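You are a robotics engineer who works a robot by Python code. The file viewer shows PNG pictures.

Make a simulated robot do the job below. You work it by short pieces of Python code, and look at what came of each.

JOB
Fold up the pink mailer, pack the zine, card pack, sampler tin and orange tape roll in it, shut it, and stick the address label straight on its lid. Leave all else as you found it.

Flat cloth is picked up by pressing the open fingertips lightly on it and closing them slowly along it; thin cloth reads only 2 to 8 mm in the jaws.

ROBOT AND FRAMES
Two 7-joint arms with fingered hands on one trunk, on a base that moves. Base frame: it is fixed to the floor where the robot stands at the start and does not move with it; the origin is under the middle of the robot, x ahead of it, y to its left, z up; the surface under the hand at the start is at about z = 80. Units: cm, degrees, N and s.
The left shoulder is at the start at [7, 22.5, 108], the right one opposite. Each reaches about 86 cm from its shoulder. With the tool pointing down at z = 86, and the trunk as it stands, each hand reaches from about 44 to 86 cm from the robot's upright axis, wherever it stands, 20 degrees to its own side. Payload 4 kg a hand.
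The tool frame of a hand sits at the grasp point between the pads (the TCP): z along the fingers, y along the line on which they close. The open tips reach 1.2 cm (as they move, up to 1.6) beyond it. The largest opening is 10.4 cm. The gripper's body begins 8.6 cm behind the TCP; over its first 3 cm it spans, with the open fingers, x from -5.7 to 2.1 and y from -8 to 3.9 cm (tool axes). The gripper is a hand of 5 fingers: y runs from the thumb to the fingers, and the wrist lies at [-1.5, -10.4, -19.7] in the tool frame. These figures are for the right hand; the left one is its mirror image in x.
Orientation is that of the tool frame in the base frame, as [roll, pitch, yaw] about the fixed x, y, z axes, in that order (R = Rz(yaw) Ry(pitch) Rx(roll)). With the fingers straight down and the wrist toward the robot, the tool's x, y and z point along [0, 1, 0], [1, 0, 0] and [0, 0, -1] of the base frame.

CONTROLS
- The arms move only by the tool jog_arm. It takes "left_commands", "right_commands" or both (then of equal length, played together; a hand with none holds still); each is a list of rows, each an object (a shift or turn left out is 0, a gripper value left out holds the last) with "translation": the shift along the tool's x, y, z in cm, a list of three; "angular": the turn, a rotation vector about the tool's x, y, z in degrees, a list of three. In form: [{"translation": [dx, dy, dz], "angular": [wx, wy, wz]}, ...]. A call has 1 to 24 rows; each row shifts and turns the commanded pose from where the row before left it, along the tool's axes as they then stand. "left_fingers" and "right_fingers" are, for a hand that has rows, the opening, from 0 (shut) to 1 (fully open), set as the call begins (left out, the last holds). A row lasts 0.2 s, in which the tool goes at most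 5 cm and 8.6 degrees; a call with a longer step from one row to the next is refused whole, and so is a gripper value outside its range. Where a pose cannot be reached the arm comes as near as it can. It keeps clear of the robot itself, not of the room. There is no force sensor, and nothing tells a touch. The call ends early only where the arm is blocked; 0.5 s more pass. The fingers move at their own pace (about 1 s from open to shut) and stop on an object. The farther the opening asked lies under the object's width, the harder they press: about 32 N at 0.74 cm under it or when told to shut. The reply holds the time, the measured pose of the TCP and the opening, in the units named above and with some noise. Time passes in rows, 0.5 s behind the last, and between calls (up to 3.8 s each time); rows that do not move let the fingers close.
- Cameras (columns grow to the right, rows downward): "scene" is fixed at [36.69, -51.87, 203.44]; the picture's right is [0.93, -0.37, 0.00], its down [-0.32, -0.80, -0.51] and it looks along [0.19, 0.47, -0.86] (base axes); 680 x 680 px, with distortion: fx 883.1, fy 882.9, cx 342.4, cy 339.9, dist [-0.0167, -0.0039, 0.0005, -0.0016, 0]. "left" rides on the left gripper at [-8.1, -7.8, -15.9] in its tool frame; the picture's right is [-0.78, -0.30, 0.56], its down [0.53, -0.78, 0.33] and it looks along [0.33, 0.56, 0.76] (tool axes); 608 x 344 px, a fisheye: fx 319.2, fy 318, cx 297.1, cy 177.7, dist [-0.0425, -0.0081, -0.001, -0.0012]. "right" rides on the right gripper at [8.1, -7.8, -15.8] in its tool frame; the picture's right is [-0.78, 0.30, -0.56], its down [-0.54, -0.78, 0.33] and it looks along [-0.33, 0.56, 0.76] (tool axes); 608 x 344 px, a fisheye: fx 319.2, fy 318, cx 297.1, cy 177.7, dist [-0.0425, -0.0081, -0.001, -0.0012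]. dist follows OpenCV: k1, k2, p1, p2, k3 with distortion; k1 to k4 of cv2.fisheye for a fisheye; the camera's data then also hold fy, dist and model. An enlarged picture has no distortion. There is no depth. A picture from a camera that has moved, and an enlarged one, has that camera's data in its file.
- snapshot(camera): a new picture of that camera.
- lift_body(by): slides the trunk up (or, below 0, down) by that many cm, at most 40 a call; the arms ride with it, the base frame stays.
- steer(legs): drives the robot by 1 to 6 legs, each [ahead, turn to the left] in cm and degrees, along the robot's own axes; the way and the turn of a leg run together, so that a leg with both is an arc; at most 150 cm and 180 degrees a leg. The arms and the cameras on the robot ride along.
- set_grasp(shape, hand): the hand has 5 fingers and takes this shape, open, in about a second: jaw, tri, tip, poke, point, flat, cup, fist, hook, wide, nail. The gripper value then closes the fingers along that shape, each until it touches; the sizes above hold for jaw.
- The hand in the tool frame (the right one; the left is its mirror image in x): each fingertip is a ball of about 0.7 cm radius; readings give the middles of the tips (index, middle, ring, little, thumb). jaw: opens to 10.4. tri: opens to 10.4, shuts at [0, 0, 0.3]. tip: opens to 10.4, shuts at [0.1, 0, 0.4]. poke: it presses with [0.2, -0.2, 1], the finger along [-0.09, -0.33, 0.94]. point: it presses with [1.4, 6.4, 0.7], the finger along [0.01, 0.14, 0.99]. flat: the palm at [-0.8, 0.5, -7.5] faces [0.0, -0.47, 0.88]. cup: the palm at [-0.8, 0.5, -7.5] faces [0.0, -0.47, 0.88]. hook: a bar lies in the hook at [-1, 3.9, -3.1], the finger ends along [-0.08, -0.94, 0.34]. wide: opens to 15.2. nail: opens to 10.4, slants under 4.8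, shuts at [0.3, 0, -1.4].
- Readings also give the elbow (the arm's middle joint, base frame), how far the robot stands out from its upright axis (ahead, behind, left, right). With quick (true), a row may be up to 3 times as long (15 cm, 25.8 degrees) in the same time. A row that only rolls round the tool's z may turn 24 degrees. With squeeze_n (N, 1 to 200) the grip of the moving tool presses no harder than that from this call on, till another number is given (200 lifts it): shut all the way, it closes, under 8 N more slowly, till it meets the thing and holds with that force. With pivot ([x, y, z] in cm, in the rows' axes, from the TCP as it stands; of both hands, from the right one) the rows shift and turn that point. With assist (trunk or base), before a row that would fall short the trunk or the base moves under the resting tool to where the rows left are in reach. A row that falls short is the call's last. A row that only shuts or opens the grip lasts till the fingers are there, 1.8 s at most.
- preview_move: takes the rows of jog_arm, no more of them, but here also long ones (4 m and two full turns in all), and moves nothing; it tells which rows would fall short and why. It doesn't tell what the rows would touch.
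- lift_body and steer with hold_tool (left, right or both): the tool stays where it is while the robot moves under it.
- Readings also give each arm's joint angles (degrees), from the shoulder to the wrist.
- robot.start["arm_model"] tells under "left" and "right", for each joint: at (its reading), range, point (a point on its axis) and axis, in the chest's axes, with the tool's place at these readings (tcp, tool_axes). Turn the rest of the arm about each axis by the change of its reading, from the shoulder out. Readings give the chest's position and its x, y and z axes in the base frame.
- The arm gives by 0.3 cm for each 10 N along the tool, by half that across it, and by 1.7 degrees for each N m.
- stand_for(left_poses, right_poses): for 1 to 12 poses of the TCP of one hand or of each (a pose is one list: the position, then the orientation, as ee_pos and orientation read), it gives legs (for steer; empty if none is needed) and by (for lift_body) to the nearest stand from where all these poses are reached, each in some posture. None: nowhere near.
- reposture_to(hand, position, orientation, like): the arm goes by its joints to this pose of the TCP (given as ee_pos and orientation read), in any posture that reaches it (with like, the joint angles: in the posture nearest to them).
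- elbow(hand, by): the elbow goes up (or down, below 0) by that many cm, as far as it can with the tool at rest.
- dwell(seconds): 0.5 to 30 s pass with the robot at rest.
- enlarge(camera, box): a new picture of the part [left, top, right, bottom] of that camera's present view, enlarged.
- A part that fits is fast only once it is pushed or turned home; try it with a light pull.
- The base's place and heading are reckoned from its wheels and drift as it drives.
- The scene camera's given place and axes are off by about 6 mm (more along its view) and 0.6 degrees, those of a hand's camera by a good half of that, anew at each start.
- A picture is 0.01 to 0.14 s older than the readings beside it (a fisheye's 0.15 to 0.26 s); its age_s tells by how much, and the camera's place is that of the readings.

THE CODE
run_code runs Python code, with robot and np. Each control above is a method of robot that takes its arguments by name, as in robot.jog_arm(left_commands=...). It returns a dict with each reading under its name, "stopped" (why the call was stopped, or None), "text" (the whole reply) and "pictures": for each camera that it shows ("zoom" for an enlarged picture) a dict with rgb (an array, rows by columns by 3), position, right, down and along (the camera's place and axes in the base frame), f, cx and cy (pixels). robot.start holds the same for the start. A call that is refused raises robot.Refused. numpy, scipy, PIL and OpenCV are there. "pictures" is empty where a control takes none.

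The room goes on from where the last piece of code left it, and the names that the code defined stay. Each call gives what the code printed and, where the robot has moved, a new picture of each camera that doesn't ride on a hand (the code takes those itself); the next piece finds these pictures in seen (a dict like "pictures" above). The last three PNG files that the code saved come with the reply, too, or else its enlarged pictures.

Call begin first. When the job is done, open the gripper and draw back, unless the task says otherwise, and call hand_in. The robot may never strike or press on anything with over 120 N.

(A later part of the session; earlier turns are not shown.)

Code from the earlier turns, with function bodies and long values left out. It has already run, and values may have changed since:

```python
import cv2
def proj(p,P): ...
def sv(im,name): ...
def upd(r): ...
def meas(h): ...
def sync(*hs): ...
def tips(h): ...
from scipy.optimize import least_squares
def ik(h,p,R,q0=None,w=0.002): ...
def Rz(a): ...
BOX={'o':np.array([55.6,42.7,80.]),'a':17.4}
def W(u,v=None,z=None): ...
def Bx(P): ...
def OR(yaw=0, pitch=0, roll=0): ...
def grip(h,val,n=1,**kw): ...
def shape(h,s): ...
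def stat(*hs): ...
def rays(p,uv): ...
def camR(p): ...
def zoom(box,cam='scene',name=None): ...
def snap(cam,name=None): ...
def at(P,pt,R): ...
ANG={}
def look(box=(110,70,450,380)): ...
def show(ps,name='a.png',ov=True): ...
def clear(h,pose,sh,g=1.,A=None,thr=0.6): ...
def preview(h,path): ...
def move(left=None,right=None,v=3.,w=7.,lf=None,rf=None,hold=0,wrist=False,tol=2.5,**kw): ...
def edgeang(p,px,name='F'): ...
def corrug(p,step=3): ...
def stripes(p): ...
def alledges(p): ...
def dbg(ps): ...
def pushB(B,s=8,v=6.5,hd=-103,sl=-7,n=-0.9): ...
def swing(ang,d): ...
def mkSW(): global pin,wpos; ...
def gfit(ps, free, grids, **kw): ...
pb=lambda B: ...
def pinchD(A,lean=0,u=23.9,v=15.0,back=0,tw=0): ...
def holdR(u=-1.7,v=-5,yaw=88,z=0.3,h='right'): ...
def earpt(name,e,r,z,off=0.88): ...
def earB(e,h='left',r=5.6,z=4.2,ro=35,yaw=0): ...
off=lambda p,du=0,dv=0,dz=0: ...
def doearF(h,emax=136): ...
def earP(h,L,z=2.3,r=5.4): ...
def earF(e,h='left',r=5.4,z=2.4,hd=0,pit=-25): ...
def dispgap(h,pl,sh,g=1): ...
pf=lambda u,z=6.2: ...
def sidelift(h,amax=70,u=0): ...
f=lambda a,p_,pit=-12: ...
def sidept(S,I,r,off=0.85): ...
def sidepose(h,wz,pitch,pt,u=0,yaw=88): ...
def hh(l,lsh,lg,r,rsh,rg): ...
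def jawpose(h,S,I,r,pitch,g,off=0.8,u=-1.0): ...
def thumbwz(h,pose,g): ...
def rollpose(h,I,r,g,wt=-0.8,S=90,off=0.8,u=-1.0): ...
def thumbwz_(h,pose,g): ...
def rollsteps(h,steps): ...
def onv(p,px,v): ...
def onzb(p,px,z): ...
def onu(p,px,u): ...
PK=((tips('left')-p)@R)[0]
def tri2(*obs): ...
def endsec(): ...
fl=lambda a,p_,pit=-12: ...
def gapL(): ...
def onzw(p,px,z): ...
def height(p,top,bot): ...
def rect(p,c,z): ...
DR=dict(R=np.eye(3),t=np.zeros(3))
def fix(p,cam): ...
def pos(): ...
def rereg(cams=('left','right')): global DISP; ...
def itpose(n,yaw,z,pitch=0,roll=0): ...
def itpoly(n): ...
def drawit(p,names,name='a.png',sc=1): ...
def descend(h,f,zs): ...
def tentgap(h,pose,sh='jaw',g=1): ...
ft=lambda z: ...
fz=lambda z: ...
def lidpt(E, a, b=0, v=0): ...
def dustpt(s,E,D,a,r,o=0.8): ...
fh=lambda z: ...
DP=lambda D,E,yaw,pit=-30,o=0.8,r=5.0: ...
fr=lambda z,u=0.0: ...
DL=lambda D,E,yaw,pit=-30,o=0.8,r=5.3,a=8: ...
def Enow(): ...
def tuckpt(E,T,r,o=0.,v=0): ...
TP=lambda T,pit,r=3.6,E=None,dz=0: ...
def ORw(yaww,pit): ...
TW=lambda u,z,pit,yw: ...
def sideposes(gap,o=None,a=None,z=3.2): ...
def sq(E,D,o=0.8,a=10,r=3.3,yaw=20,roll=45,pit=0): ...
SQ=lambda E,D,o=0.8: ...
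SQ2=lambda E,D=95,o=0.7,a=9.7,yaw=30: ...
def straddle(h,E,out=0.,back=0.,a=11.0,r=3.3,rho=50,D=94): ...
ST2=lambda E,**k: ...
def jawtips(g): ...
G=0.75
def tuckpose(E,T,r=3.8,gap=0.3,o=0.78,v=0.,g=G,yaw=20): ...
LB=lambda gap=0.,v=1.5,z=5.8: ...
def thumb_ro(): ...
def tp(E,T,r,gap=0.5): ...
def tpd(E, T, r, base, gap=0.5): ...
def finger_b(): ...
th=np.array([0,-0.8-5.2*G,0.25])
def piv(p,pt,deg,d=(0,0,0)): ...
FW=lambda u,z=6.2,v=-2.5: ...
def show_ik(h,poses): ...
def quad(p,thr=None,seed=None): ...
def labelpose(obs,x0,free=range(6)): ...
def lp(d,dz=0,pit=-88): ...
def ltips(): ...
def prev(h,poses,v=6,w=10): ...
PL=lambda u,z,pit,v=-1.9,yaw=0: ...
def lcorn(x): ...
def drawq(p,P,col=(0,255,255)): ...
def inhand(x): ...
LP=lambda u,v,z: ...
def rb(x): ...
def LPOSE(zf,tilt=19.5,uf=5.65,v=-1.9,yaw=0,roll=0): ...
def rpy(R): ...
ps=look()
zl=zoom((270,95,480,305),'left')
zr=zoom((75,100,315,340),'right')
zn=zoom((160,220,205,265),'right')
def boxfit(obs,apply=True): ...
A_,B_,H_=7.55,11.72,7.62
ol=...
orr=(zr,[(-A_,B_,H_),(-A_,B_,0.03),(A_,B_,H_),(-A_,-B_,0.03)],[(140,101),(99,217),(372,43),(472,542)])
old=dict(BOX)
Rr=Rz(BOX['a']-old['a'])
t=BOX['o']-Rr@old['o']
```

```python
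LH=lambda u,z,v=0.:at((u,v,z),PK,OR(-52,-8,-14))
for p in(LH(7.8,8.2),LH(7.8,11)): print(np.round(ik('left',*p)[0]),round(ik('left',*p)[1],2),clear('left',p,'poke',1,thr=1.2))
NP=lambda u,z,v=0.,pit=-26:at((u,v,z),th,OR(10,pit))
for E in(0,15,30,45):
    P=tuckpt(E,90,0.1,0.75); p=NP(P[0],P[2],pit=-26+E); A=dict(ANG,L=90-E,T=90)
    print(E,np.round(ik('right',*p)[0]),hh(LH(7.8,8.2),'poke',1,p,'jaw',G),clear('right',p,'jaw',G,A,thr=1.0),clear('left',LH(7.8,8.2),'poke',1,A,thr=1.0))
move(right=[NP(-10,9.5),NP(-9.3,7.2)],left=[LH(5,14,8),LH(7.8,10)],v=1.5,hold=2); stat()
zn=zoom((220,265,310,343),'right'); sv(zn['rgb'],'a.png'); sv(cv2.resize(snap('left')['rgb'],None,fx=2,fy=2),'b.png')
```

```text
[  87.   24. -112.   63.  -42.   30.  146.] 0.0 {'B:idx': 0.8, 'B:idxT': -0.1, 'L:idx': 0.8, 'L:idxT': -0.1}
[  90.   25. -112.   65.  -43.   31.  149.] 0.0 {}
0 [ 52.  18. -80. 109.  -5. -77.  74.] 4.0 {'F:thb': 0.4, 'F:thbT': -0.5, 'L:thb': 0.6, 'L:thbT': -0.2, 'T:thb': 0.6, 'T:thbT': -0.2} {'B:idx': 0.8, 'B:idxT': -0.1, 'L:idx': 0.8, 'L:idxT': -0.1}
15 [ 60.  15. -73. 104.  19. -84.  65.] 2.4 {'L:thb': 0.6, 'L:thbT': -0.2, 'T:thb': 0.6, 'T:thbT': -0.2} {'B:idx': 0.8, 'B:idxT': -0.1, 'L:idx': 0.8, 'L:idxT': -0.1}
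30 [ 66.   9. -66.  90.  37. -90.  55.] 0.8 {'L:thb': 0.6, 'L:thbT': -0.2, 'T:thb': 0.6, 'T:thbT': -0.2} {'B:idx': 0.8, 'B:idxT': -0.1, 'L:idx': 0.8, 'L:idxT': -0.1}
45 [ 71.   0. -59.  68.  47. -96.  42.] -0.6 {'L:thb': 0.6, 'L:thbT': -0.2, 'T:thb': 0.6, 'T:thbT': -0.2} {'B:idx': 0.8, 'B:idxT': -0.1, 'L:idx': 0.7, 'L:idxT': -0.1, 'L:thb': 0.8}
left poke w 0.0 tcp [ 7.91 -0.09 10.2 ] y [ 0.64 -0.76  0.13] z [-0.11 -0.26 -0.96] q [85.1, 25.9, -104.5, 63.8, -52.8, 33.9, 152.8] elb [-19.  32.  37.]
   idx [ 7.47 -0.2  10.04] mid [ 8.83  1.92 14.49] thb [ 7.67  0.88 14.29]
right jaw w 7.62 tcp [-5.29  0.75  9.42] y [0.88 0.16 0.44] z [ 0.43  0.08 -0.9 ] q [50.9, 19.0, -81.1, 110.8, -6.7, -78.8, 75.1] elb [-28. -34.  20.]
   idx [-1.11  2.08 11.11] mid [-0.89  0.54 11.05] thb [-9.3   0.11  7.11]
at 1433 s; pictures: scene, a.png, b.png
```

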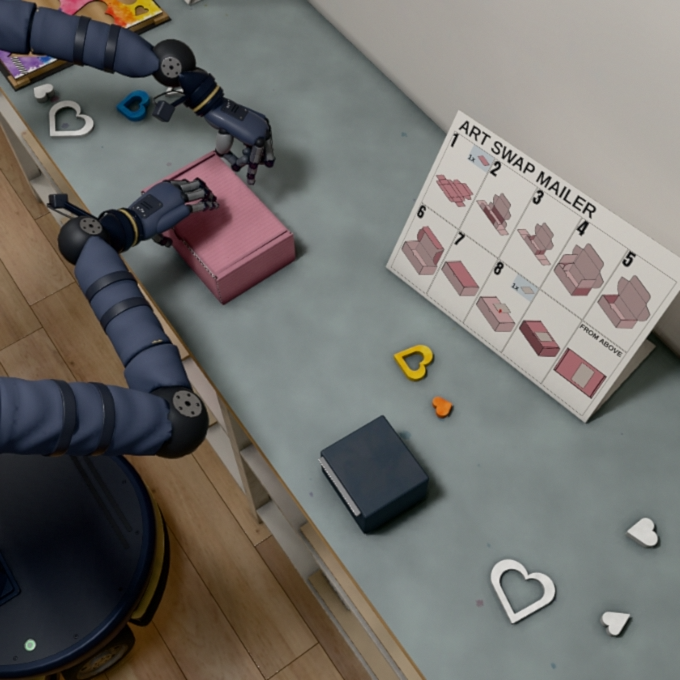

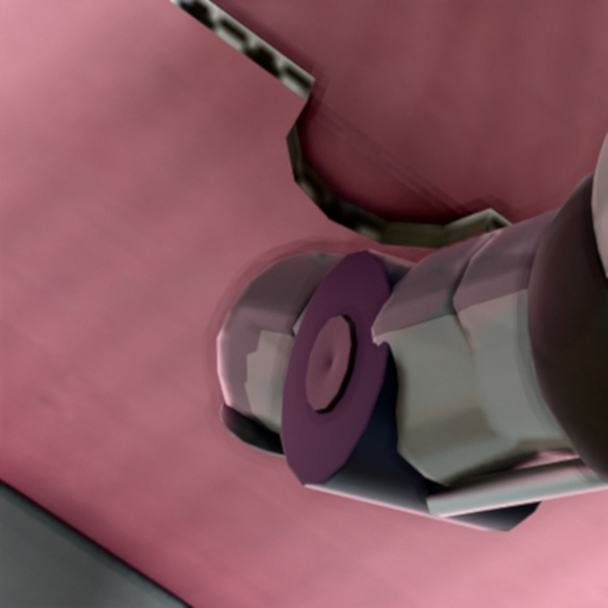

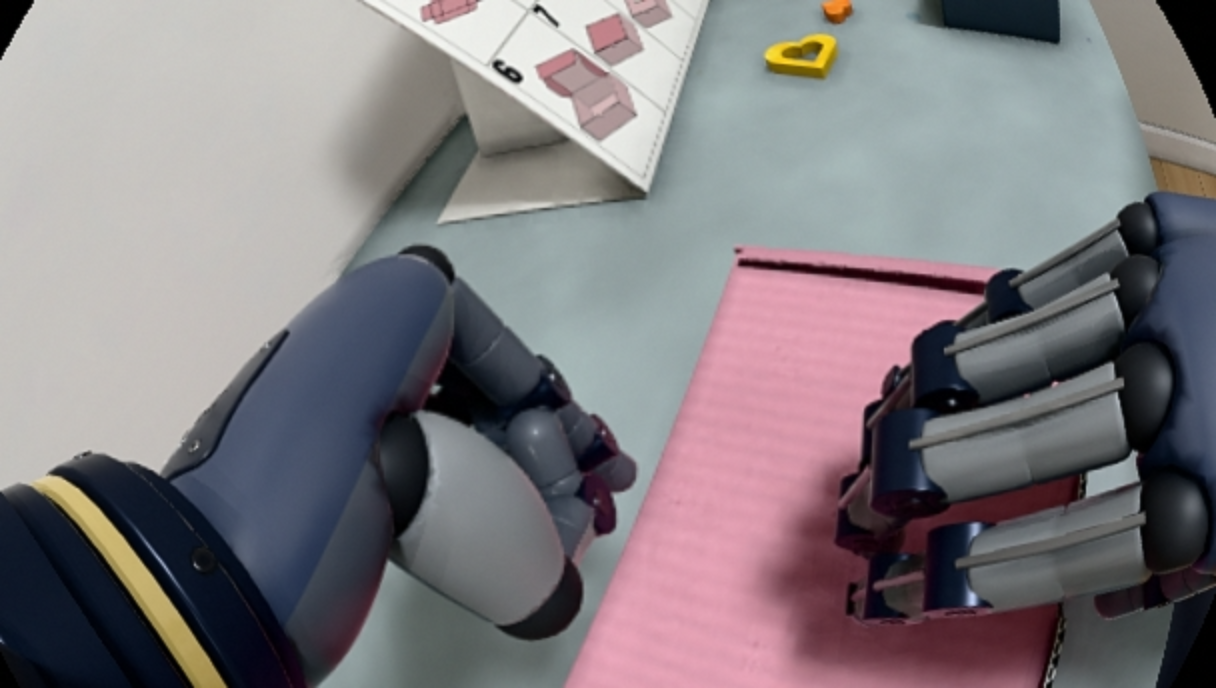

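```python
print('thumb px',proj(zn,tips('right')[4]))
for n,px in(('L',(308,98)),('R',(503,228)),('bottom',(345,228))): print(n,onu(zn,px,-7.55))
zl=zoom((250,170,390,310),'left'); print('idx px',proj(zl,tips('left')[0])); sv(drawq(zl,[W(7.53,-6,7.68),W(7.53,6,7.68)]),'a.png')
sv(drawq(zoom((215,150,295,230)),[W(7.53,-6,7.68),W(7.53,6,7.68)]),'b.png')
```

```text
thumb px [[297.3  317.13]]
L [-7.55  0.9   7.52]
R [-7.55 -1.43  7.65]
bottom [-7.55 -0.4   6.41]
idx px [[236.97 242.48]]
at 1433 s; pictures: a.png, b.png
```

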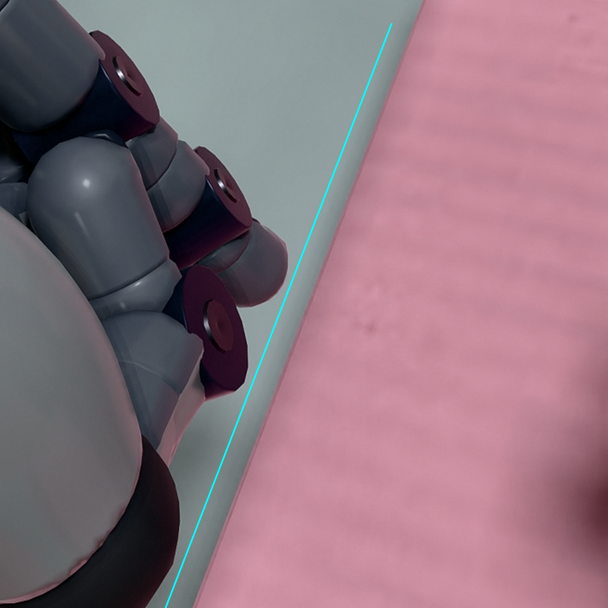

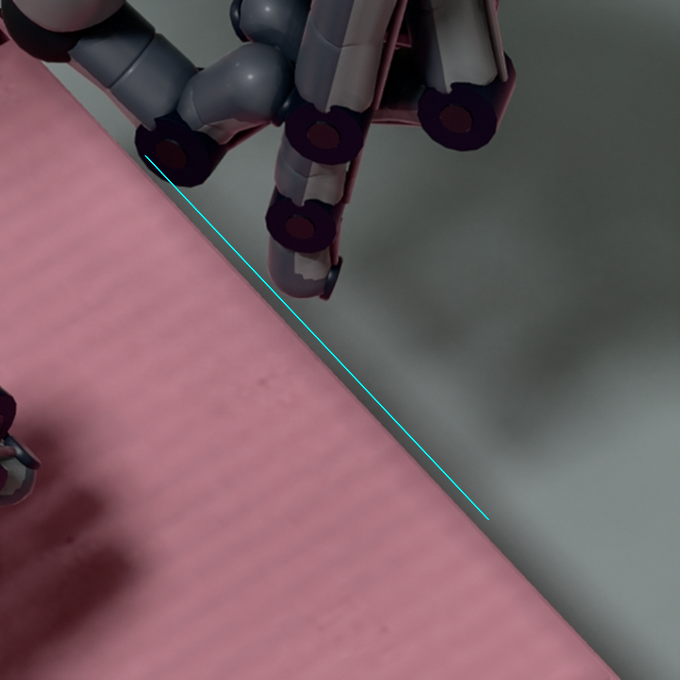

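```python
zs=zoom((215,150,295,230))
F_,e=tri2((zl,(250,266)),(zs,(300,266))); print('finger',F_,e,np.round(Bx(tips('left'))[0],2))
def plane(p,a,b):
    d=rays(p,np.array([a,b],float))@camR(p).T; n=Rz(-BOX['a'])@np.cross(d[0],d[1]); return n,n@Bx(p['position'])
n1,c1=plane(zl,(425,0),(194,607)); n2,c2=plane(zs,(48,64),(618,678))
uz=np.linalg.solve([[n1[0],n1[2]],[n2[0],n2[2]]],[c1,c2]); print('edge u,z',uz,'finger-edge',F_[[0,2]]-uz)
```

```text
finger [7.38 0.02 9.74] [0.1, 0.1] [ 7.47 -0.2  10.04]
edge u,z [8.4  4.91] finger-edge [-1.02  4.83]
at 1433 s; pictures: 2062_zoom.png
```

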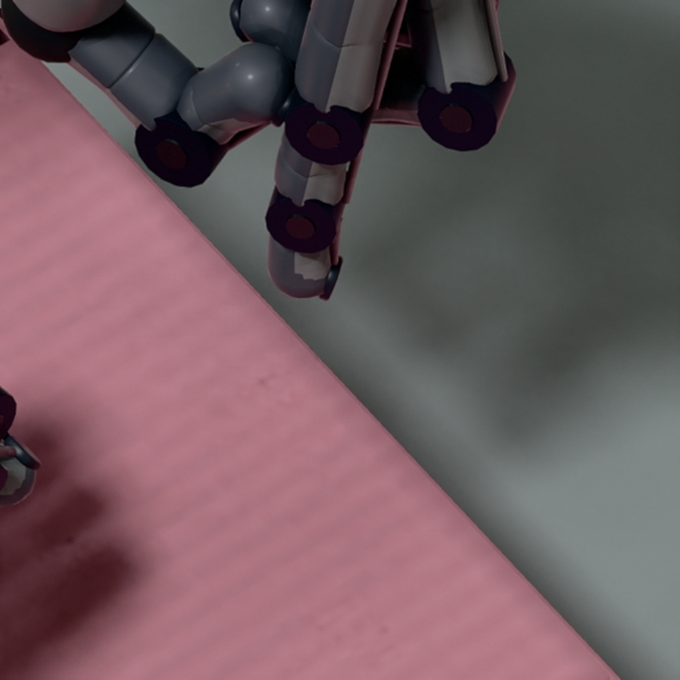

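```python
for n,px in(('L',(288,63)),('R',(483,193)),('bottom',(325,193))): print(n,onu(zn,px,-7.55))
move(right=[NP(-8.8,7.55,v=-0.3)],v=0.3,hold=1); print(np.round(Bx(tips('right'))[4],2))
for z_ in(8.8,8.5,8.25,8.0,7.8):
    move(left=[LH(7.9,z_)],v=0.25,hold=2); print(z_,np.round(Bx(tips('left'))[0],2))
zl=zoom((250,170,390,310),'left'); zn=zoom((220,265,310,343),'right'); sv(np.hstack([zl['rgb'],zn['rgb']]),'a.png')
```

```text
L [-7.55  1.29  7.73]
R [-7.55 -1.    7.87]
bottom [-7.55  0.02  6.64]
[-8.89 -0.45  7.52]
8.8 [ 7.49 -0.04  9.14]
8.5 [ 7.5 -0.2  8.6]
8.25 [ 7.64 -0.21  8.42]
8.0 [ 7.59 -0.01  8.16]
7.8 [ 8.06 -0.35  7.86]
at 1439 s; pictures: scene, a.png
```

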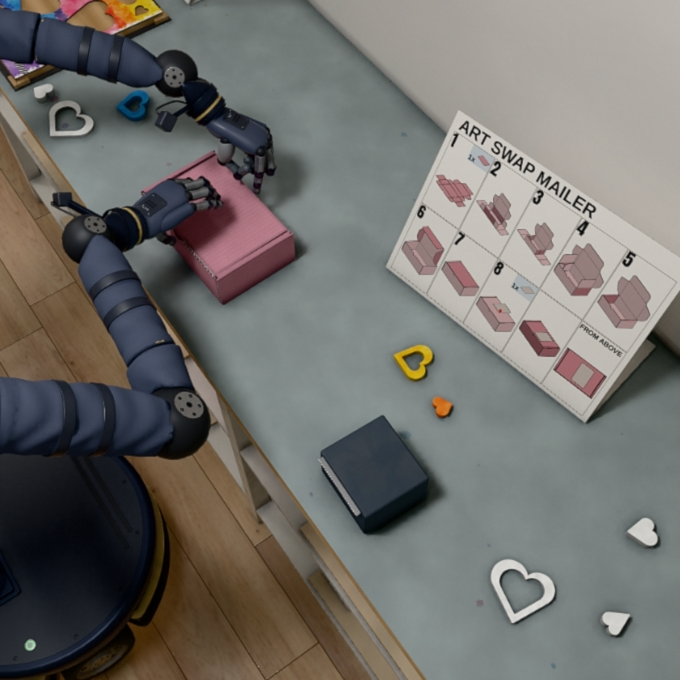

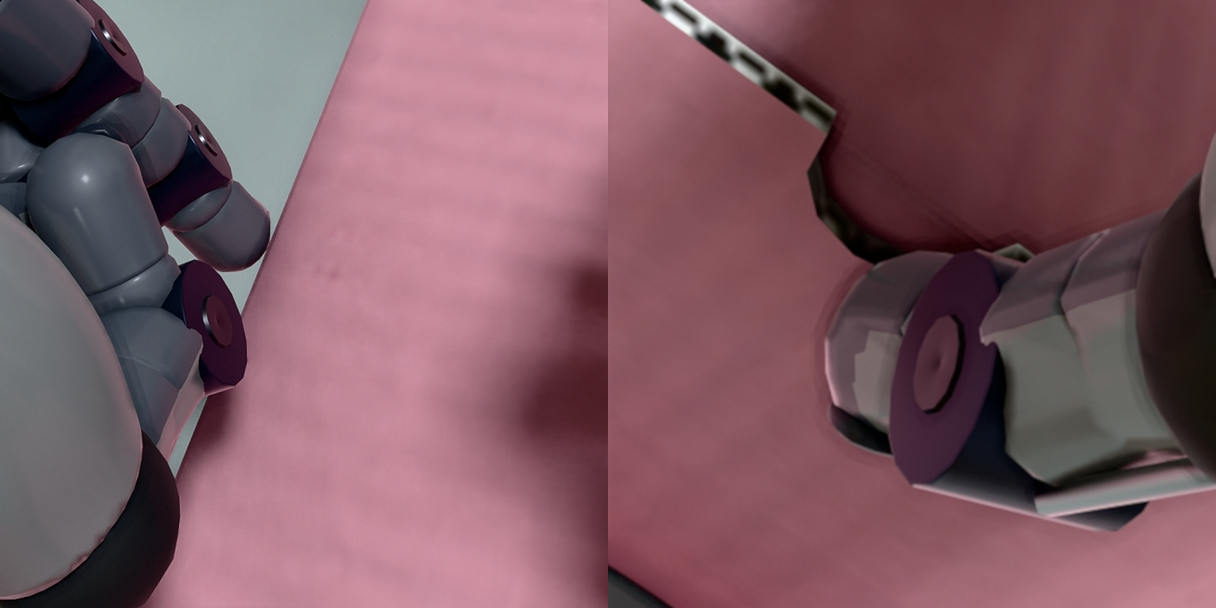

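```python
move(left=[LH(8.0,9.0),LH(7.4,9.0)],v=0.4,hold=1)
for z_ in(8.5,8.2,7.95,7.7):
    move(left=[LH(7.4,z_)],v=0.25,hold=2); print(z_,np.round(Bx(tips('left'))[0],2),np.round(Bx(meas('left')[0]),2))
zl=zoom((250,170,390,310),'left'); zs=zoom((215,150,295,230)); sv(np.hstack([zl['rgb'],zs['rgb'][:608]]),'a.png')
```

```text
8.5 [ 7.47 -0.28  8.58] [7.59 0.02 8.78]
8.2 [ 7.5  -0.06  8.48] [7.6  0.17 8.63]
7.95 [ 7.42 -0.16  8.24] [7.6  0.1  8.43]
left off by [ 0.07 -0.16  0.45] 0.5
7.7 [ 7.4  -0.1   8.09] [7.62 0.07 8.42]
at 1444 s; pictures: scene, a.png
```

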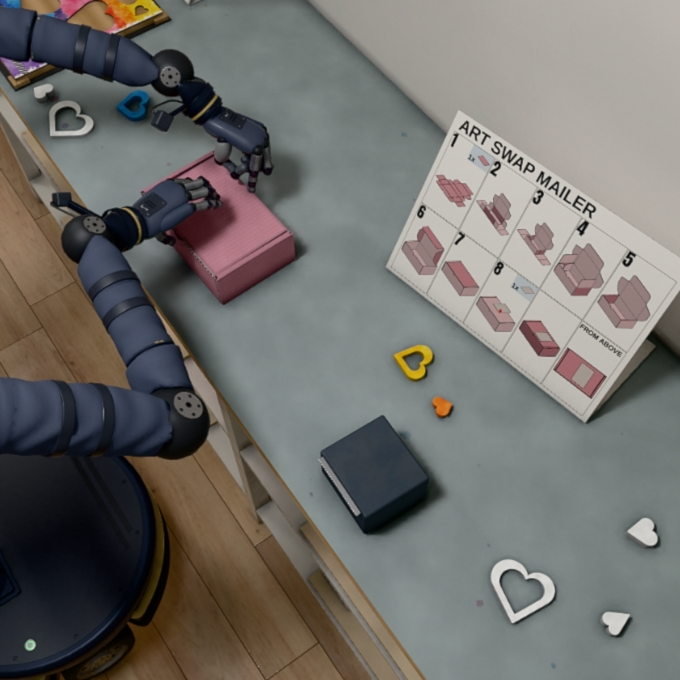

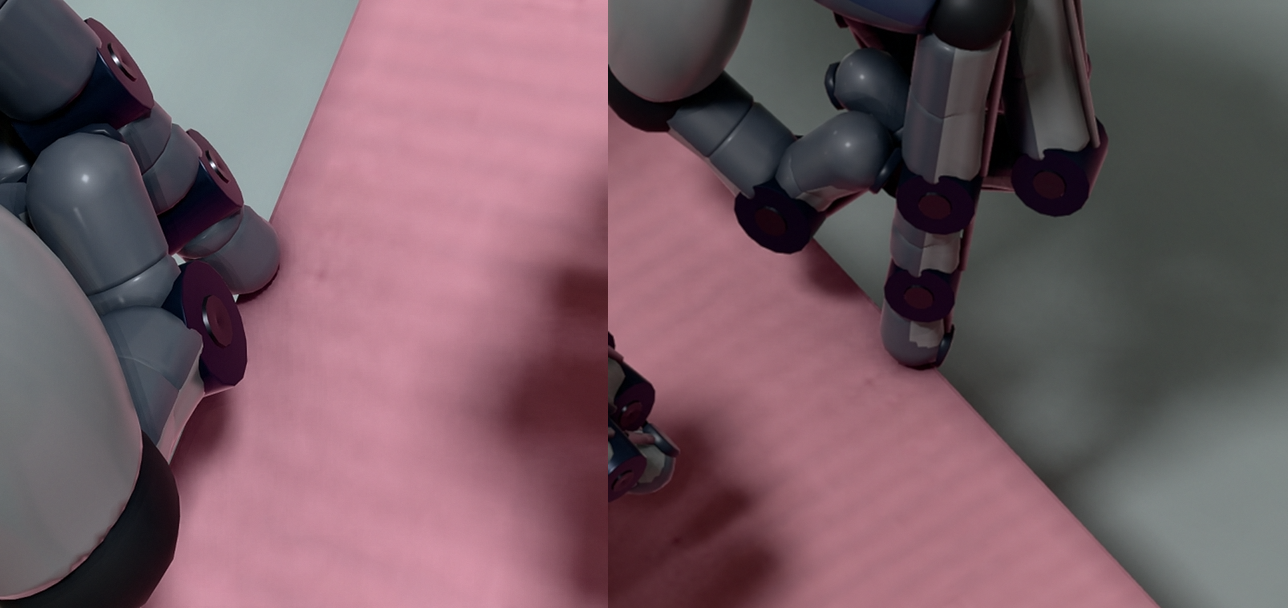

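```python
ims=[]
for u in(-8.6,-8.2,-7.9,-7.6,-7.3):
    move(right=[NP(u,7.45,v=0.15)],v=0.2,hold=2); print(u,np.round(Bx(tips('right'))[4],2),np.round(Bx(tips('left'))[0],2))
    ims.append(zoom((220,255,310,343),'right')['rgb'][::2,::2])
sv(np.hstack(ims[1:]),'a.png'); zs=zoom((135,143,305,313)); sv(zs['rgb'],'b.png')
```

```text
-8.6 [-8.61  0.07  7.47] [ 7.51 -0.25  8.17]
-8.2 [-8.45 -0.    7.4 ] [6.92 0.26 8.4 ]
-7.9 [-8.38 -0.13  7.42] [6.88 0.27 8.36]
-7.6 [-8.08  0.02  7.41] [6.92 0.2  8.23]
right off by [-0.6   0.02  0.13] 0.9
-7.3 [-8.08  0.06  7.51] [7.15 0.27 8.21]
at 1451 s; pictures: scene, a.png, b.png
```

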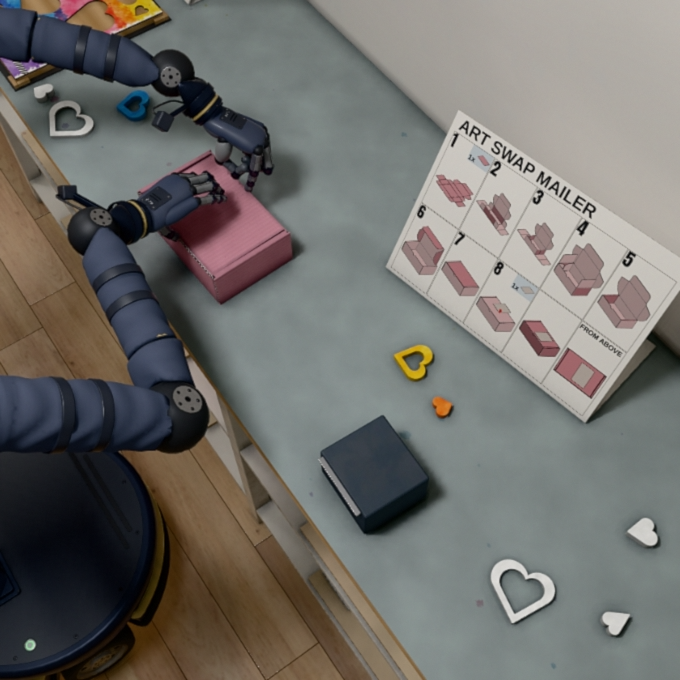

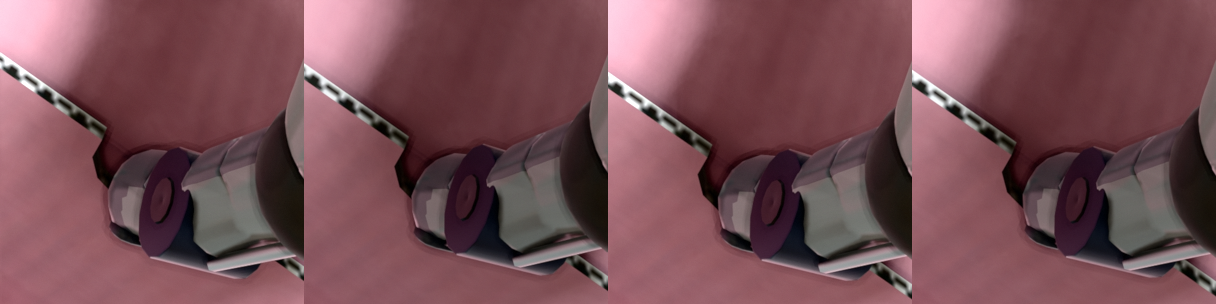

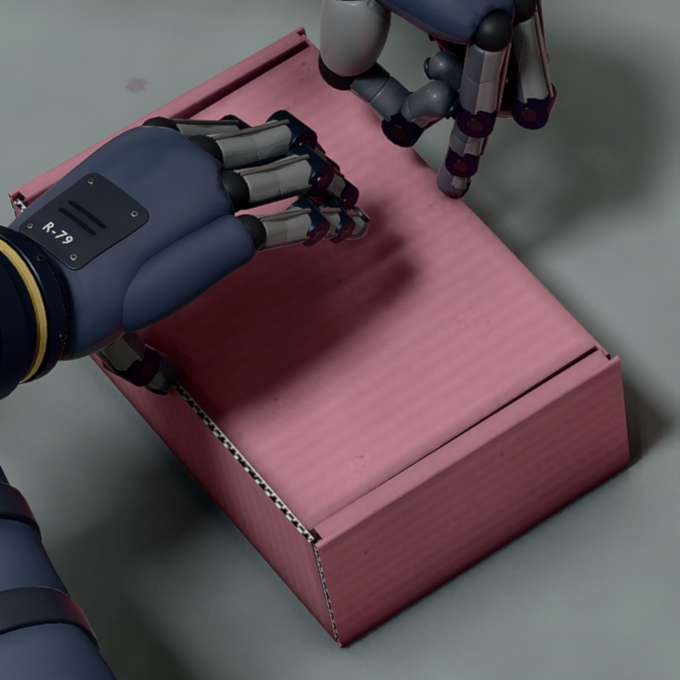

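```python
ims=[]
for u,z_ in((-7.4,7.9),(-7.4,8.4),(-7.4,9.0)):
    move(right=[NP(u,z_,v=0.15)],v=0.12,hold=1); print(u,np.round(Bx(tips('right'))[4],2),np.round(Bx(tips('left'))[0],2))
    ims.append(zoom((190,223,310,343),'right')['rgb'][::2,::2])
sv(np.hstack(ims),'a.png'); zs=zoom((135,143,305,313)); sv(zs['rgb'],'b.png')
```

```text
-7.4 [-7.97  0.11  7.71] [7.2  0.32 8.27]
-7.4 [-7.59  0.04  8.35] [7.49 0.19 8.26]
-7.4 [-7.4  -0.03  9.03] [6.85 0.35 8.28]
at 1455 s; pictures: scene, a.png, b.png
```

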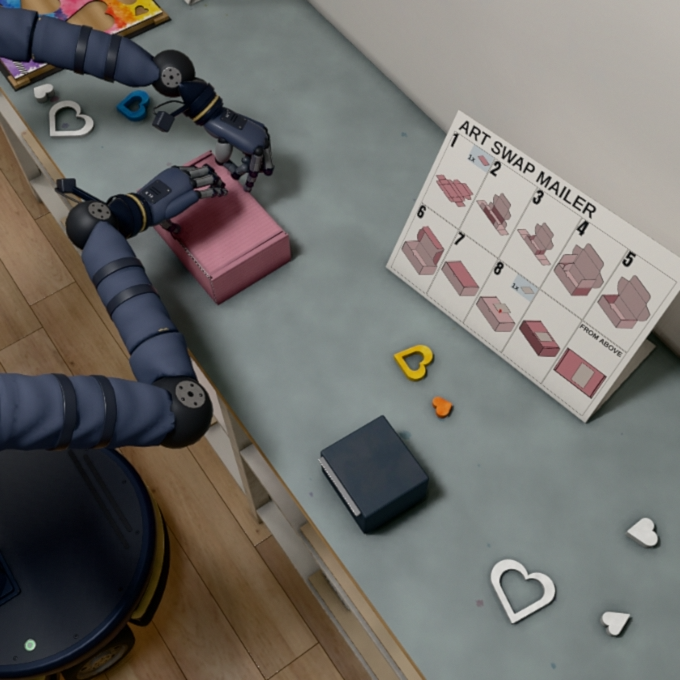

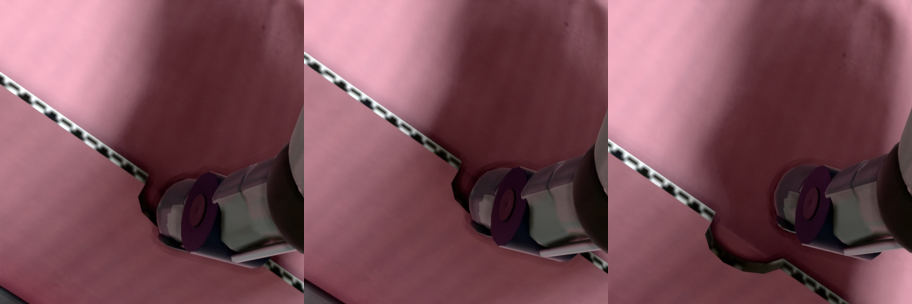

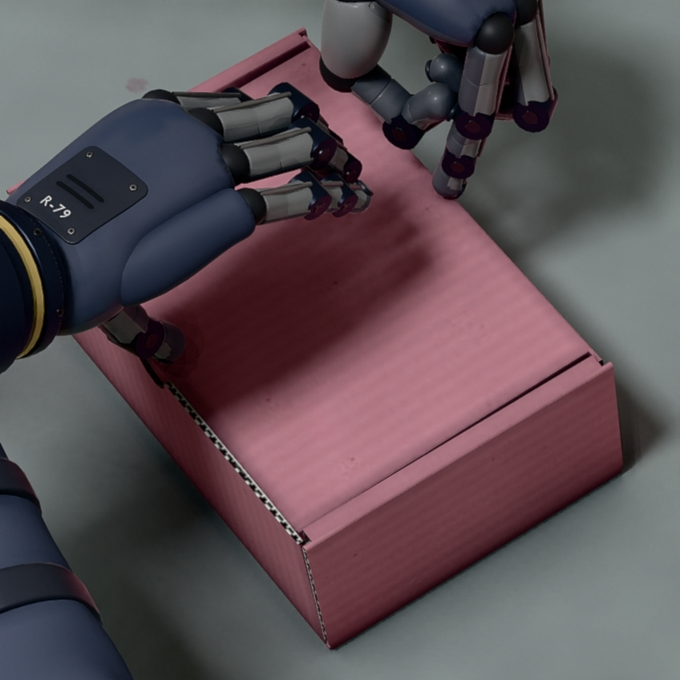

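```python
move(left=[LH(7.2,9.5)],right=[NP(-11,10,v=-1)],v=0.5)
LS=lambda u,v,z:at((u,v,z),PK,OR(-82,-38))
move(left=[LH(6,13,6),LS(-1.5,12,12)],v=2)
zs=zoom((125,143,305,323)); sv(zs['rgb'],'a.png'); zl=zoom((290,110,490,310),'left'); sv(zl['rgb'],'b.png'); zr=zoom((75,100,315,340),'right'); sv(zr['rgb'],'c.png')
```

```text
at 1460 s; pictures: scene, a.png, b.png, c.png
```

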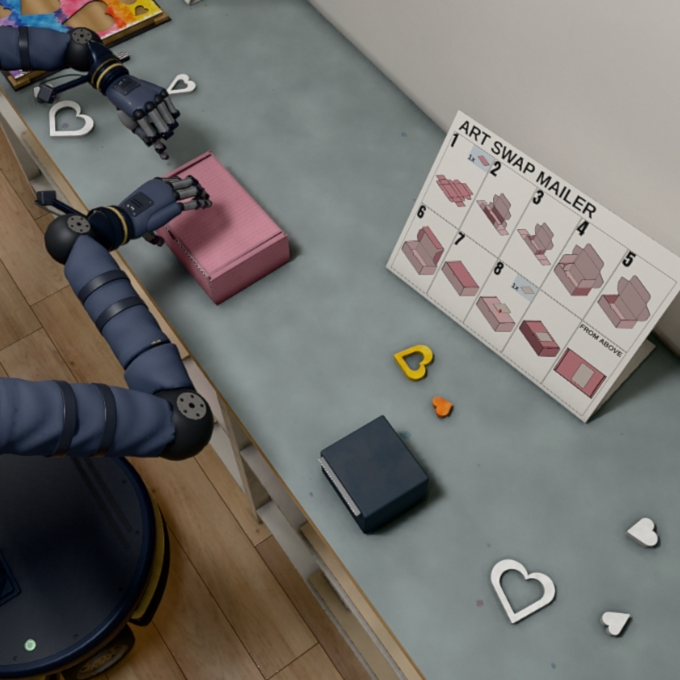

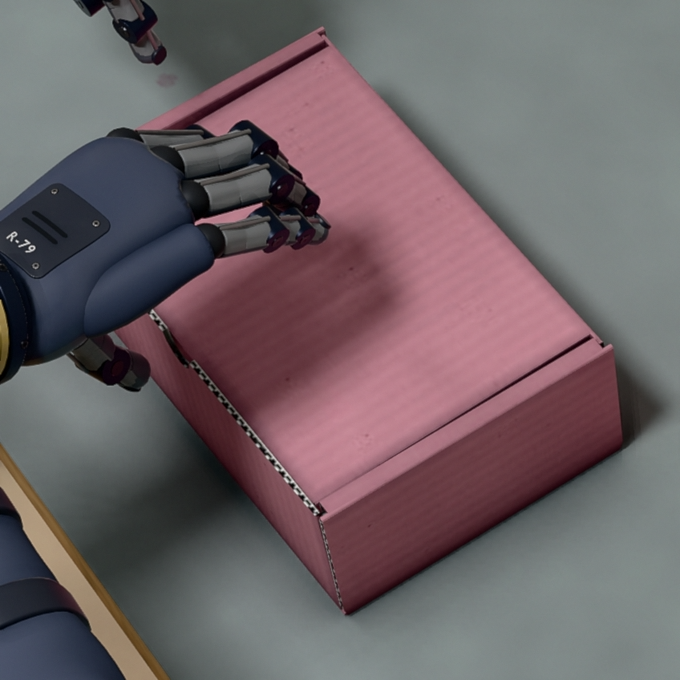

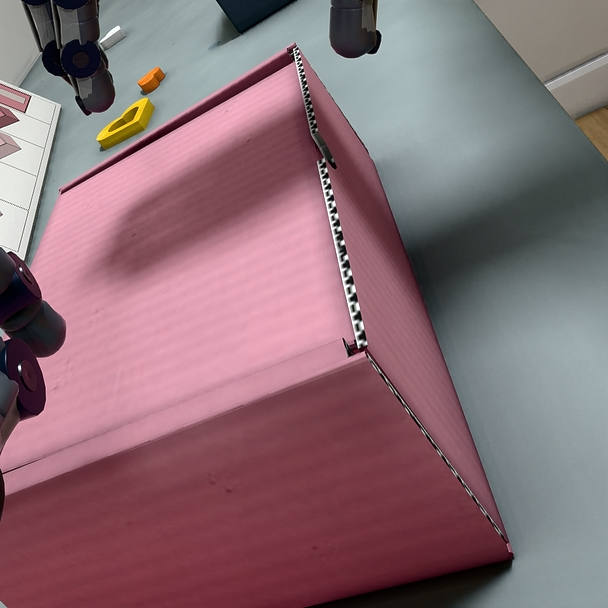

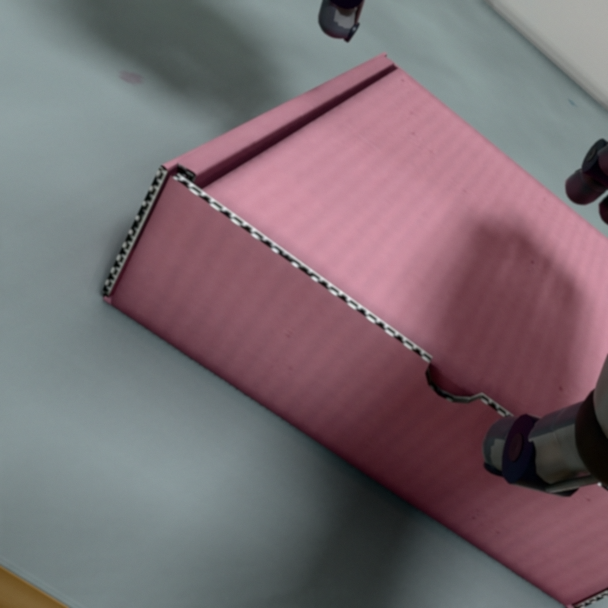

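```python
os_=(zs,[(A_,B_,H_),(A_,-B_,H_),(-A_,-B_,H_),(-A_,-B_,0.03),(A_,-B_,0.03)],[(322,26),(613,346),(323,518),(347,614),(623,446)])
ol=(zl,[(-A_,B_,H_),(-A_,B_,0.03),(-A_,-B_,H_),(A_,-B_,H_)],[(366,352),(514,559),(294,42),(59,190)])
orr=(zr,[(-A_,B_,H_),(-A_,B_,0.03),(A_,B_,H_)],[(162,166),(104,298),(385,54)])
for o_ in(os_,ol,orr): boxfit([o_],False)
boxfit([os_,ol,orr])
print('tip',tri2((zl,(40,332)),(zr,(339,20)),(zs,(149,50))),np.round(Bx(tips('left'))[0],2))
print('thumb',tri2((zl,(353,35)),(zr,(508,447)),(zs,(133,374))),np.round(Bx(tips('right'))[4],2))
print('corner',tri2((zl,(366,352)),(zr,(162,166))),'notch',tri2((zl,(323,161)),(zr,(430,361)),(zs,(152,313))),tri2((zl,(314,131)),(zr,(481,397)),(zs,(192,364))))
```

```text
box [50.82 40.48 13.32 -0.33] max res 0.05
box [50.83 40.27 13.38 -0.23] max res 0.14
box [50.87 40.16 13.   -0.18] max res 0.14
box [50.84 40.26 13.27 -0.18] max res 0.31
tip (array([-1.05, 11.64, 11.85]), [0.13, 0.19, 0.09]) [-0.95 11.56 12.03]
thumb (array([-10.46,  -1.79,   9.64]), [0.07, 0.05, 0.09]) [-10.28  -1.72   9.91]
corner (array([-7.6 , 11.69,  7.47]), [0.03, 0.03]) notch (array([-7.75,  1.53,  7.71]), [0.31, 0.47, 0.4]) (array([-7.59, -1.2 ,  7.38]), [0.07, 0.07, 0.08])
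at 1460 s; pictures: none, as the robot has not moved
```

```python
move(left=[LS(-1.5,11.5,9.5)],right=[NP(-8.9,7.35,v=0.05)],v=0.8,hold=2); print(np.round(Bx(tips('left'))[0],2),np.round(Bx(tips('right'))[4],2))
dv=11.35-Bx(tips('left'))[0][1]
for z_ in(8.6,8.2,7.8,7.4):
    move(left=[LS(-1.5,11.5+dv,z_)],v=0.2,hold=2); print(z_,np.round(Bx(tips('left'))[0],2),np.round(Bx(meas('left')[0]),2))
zl=zoom((290,110,490,310),'left'); sv(zl['rgb'],'b.png'); zr=zoom((75,100,315,340),'right'); sv(zr['rgb'],'c.png')
```

```text
[-1.46 11.3   9.53] [-8.95 -0.06  7.4 ]
8.6 [-1.57 11.42  8.6 ] [-1.43 11.68  8.83]
8.2 [-1.49 11.35  8.28] [-1.34 11.61  8.51]
left off by [ 0.02 -0.23  0.45] 0.6
7.8 [-1.54 11.33  8.3 ] [-1.33 11.58  8.49]
left off by [-0.04 -0.19  0.77] 0.6
7.4 [-1.53 11.23  8.22] [-1.38 11.62  8.41]
at 1466 s; pictures: scene, b.png, c.png
```

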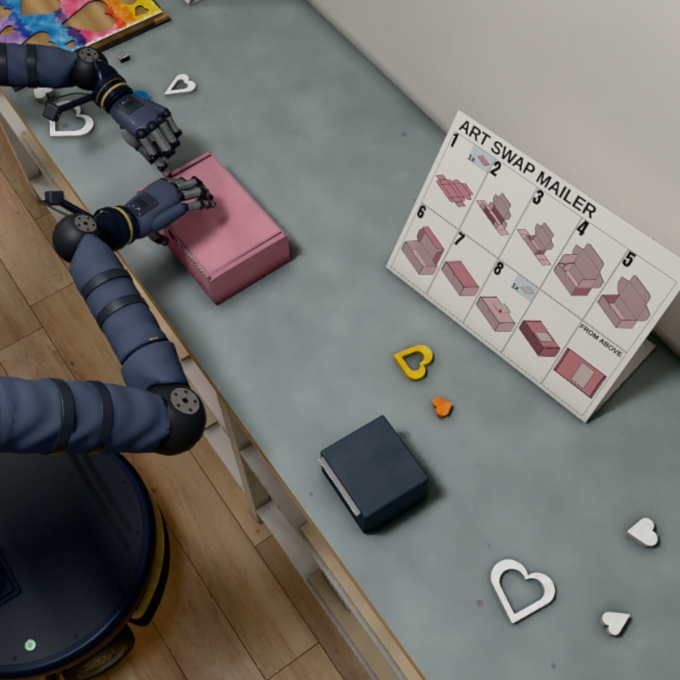

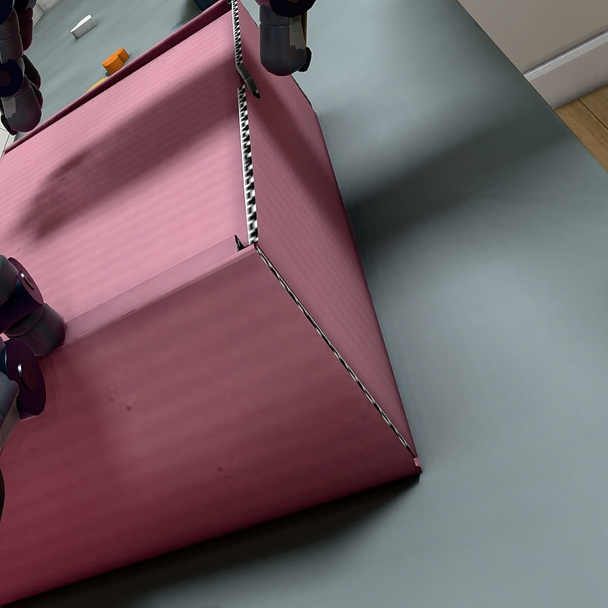

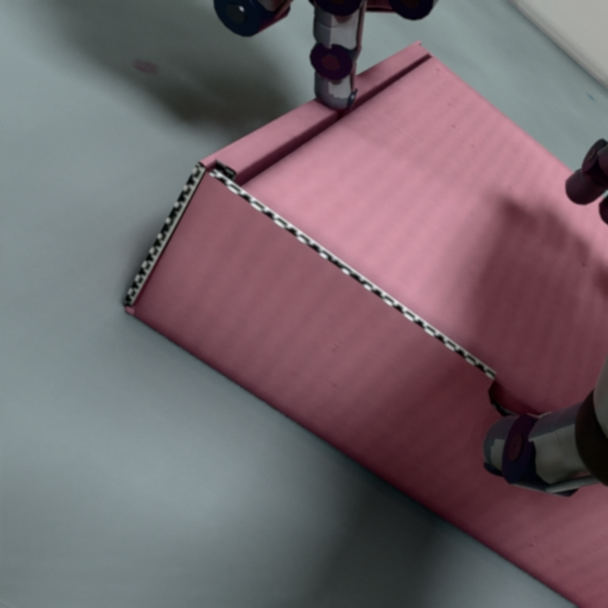

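```python
move(left=[LS(-1.5,11.5+dv,8.7),LS(-1.5,11.78+dv,8.7)],v=0.3,hold=2); move(left=[LS(-1.5,11.78+dv,7.25)],v=0.25,hold=2); print(np.round(Bx(tips('left'))[0],2))
ZN=(345,105,400,160); ims=[]
for u in(-8.3,-7.95,-7.65,-7.4):
    move(right=[NP(u,7.3,v=0.1)],v=0.15,hold=2); print(u,np.round(Bx(tips('right'))[4],2),np.round(Bx(tips('left'))[0],2))
    ims.append(zoom(ZN,'left')['rgb'])
sv(np.vstack([np.hstack(ims[:2]),np.hstack(ims[2:])]),'a.png')
```

```text
left off by [-0.08 -0.05  0.79] 0.8
[-1.55 11.67  8.18]
-8.3 [-8.43 -0.03  7.4 ] [-1.52 11.61  8.4 ]
-7.95 [-7.97 -0.01  7.24] [-1.53 11.64  8.28]
-7.65 [-7.92 -0.17  7.17] [-1.53 11.64  8.29]
-7.4 [-7.68 -0.17  7.33] [-1.5  11.38  8.38]
at 1476 s; pictures: scene, a.png
```

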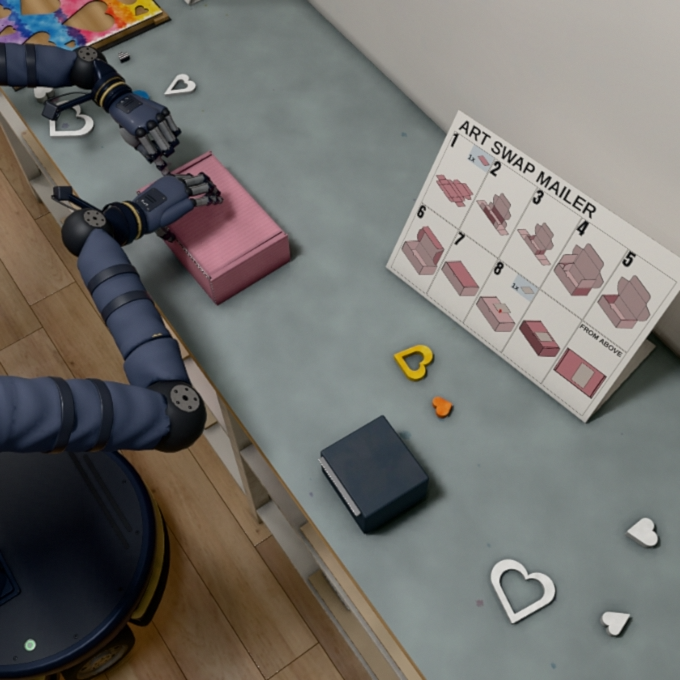

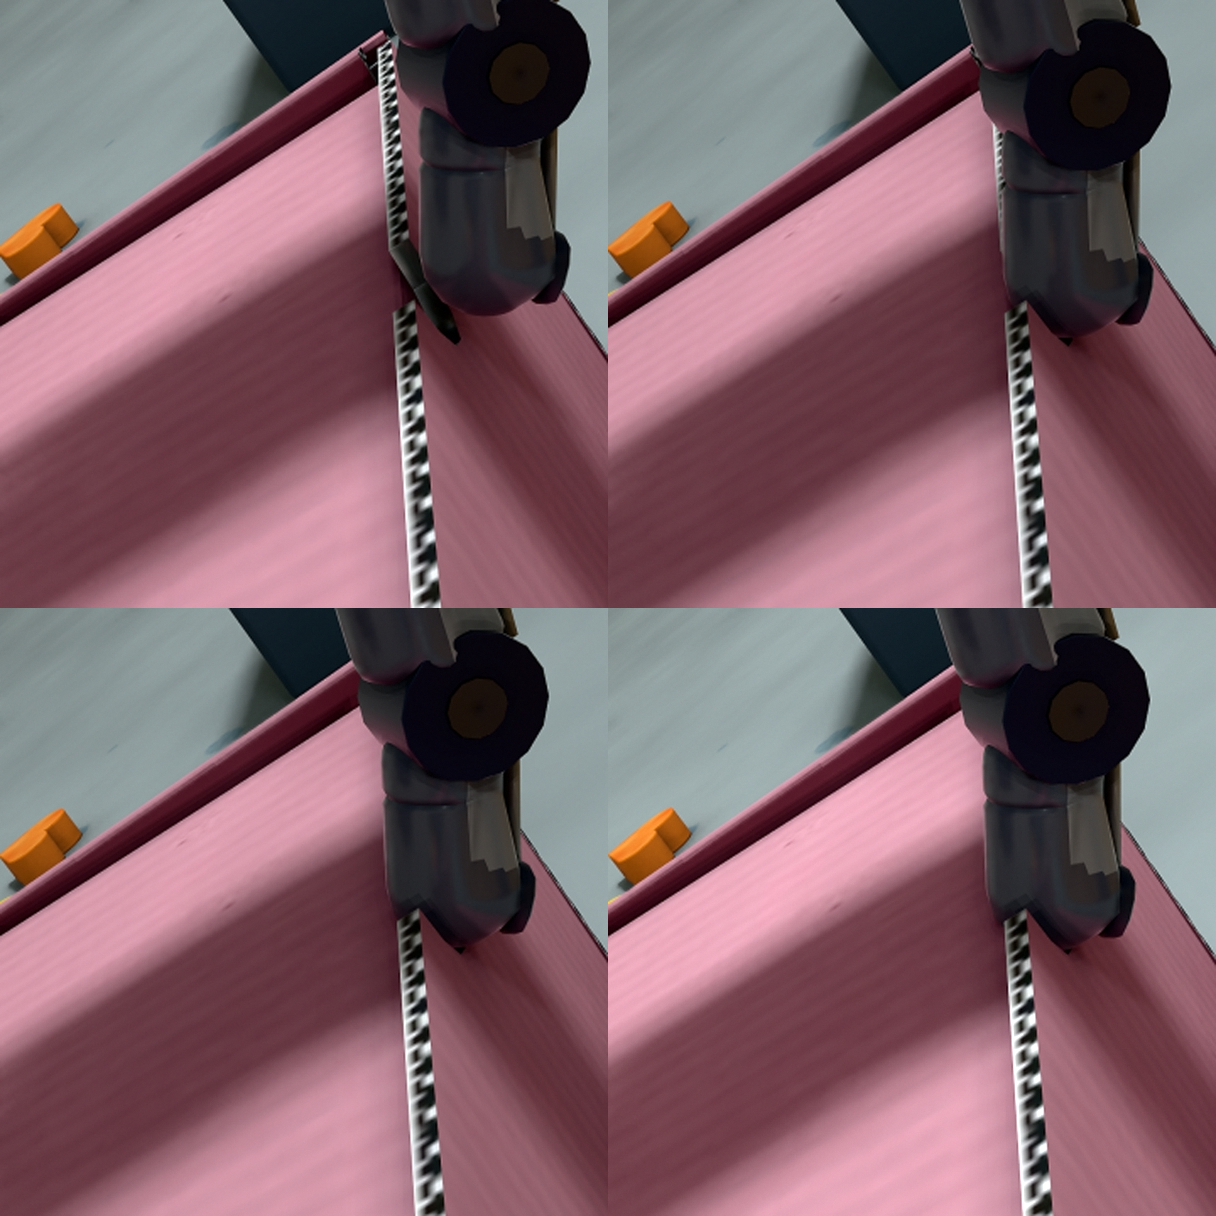

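```python
ZN=(335,95,405,165); ims=[]
for u,z_ in((-7.3,7.55),(-7.3,7.85),(-7.3,8.2),(-7.3,8.6)):
    move(right=[NP(u,z_,v=0.15)],v=0.1,hold=1); print(z_,np.round(Bx(tips('right'))[4],2),np.round(Bx(tips('left'))[0],2))
    ims.append(zoom(ZN,'left')['rgb'])
sv(np.vstack([np.hstack(ims[:2]),np.hstack(ims[2:])]),'a.png')
```

```text
7.55 [-7.28 -0.    7.61] [-1.52 11.51  8.28]
7.85 [-7.22  0.02  7.78] [-1.57 11.77  8.11]
8.2 [-7.58  0.02  8.06] [-1.7  11.66  8.09]
8.6 [-7.53 -0.23  8.56] [-1.71 11.69  8.04]
at 1481 s; pictures: scene, a.png
```

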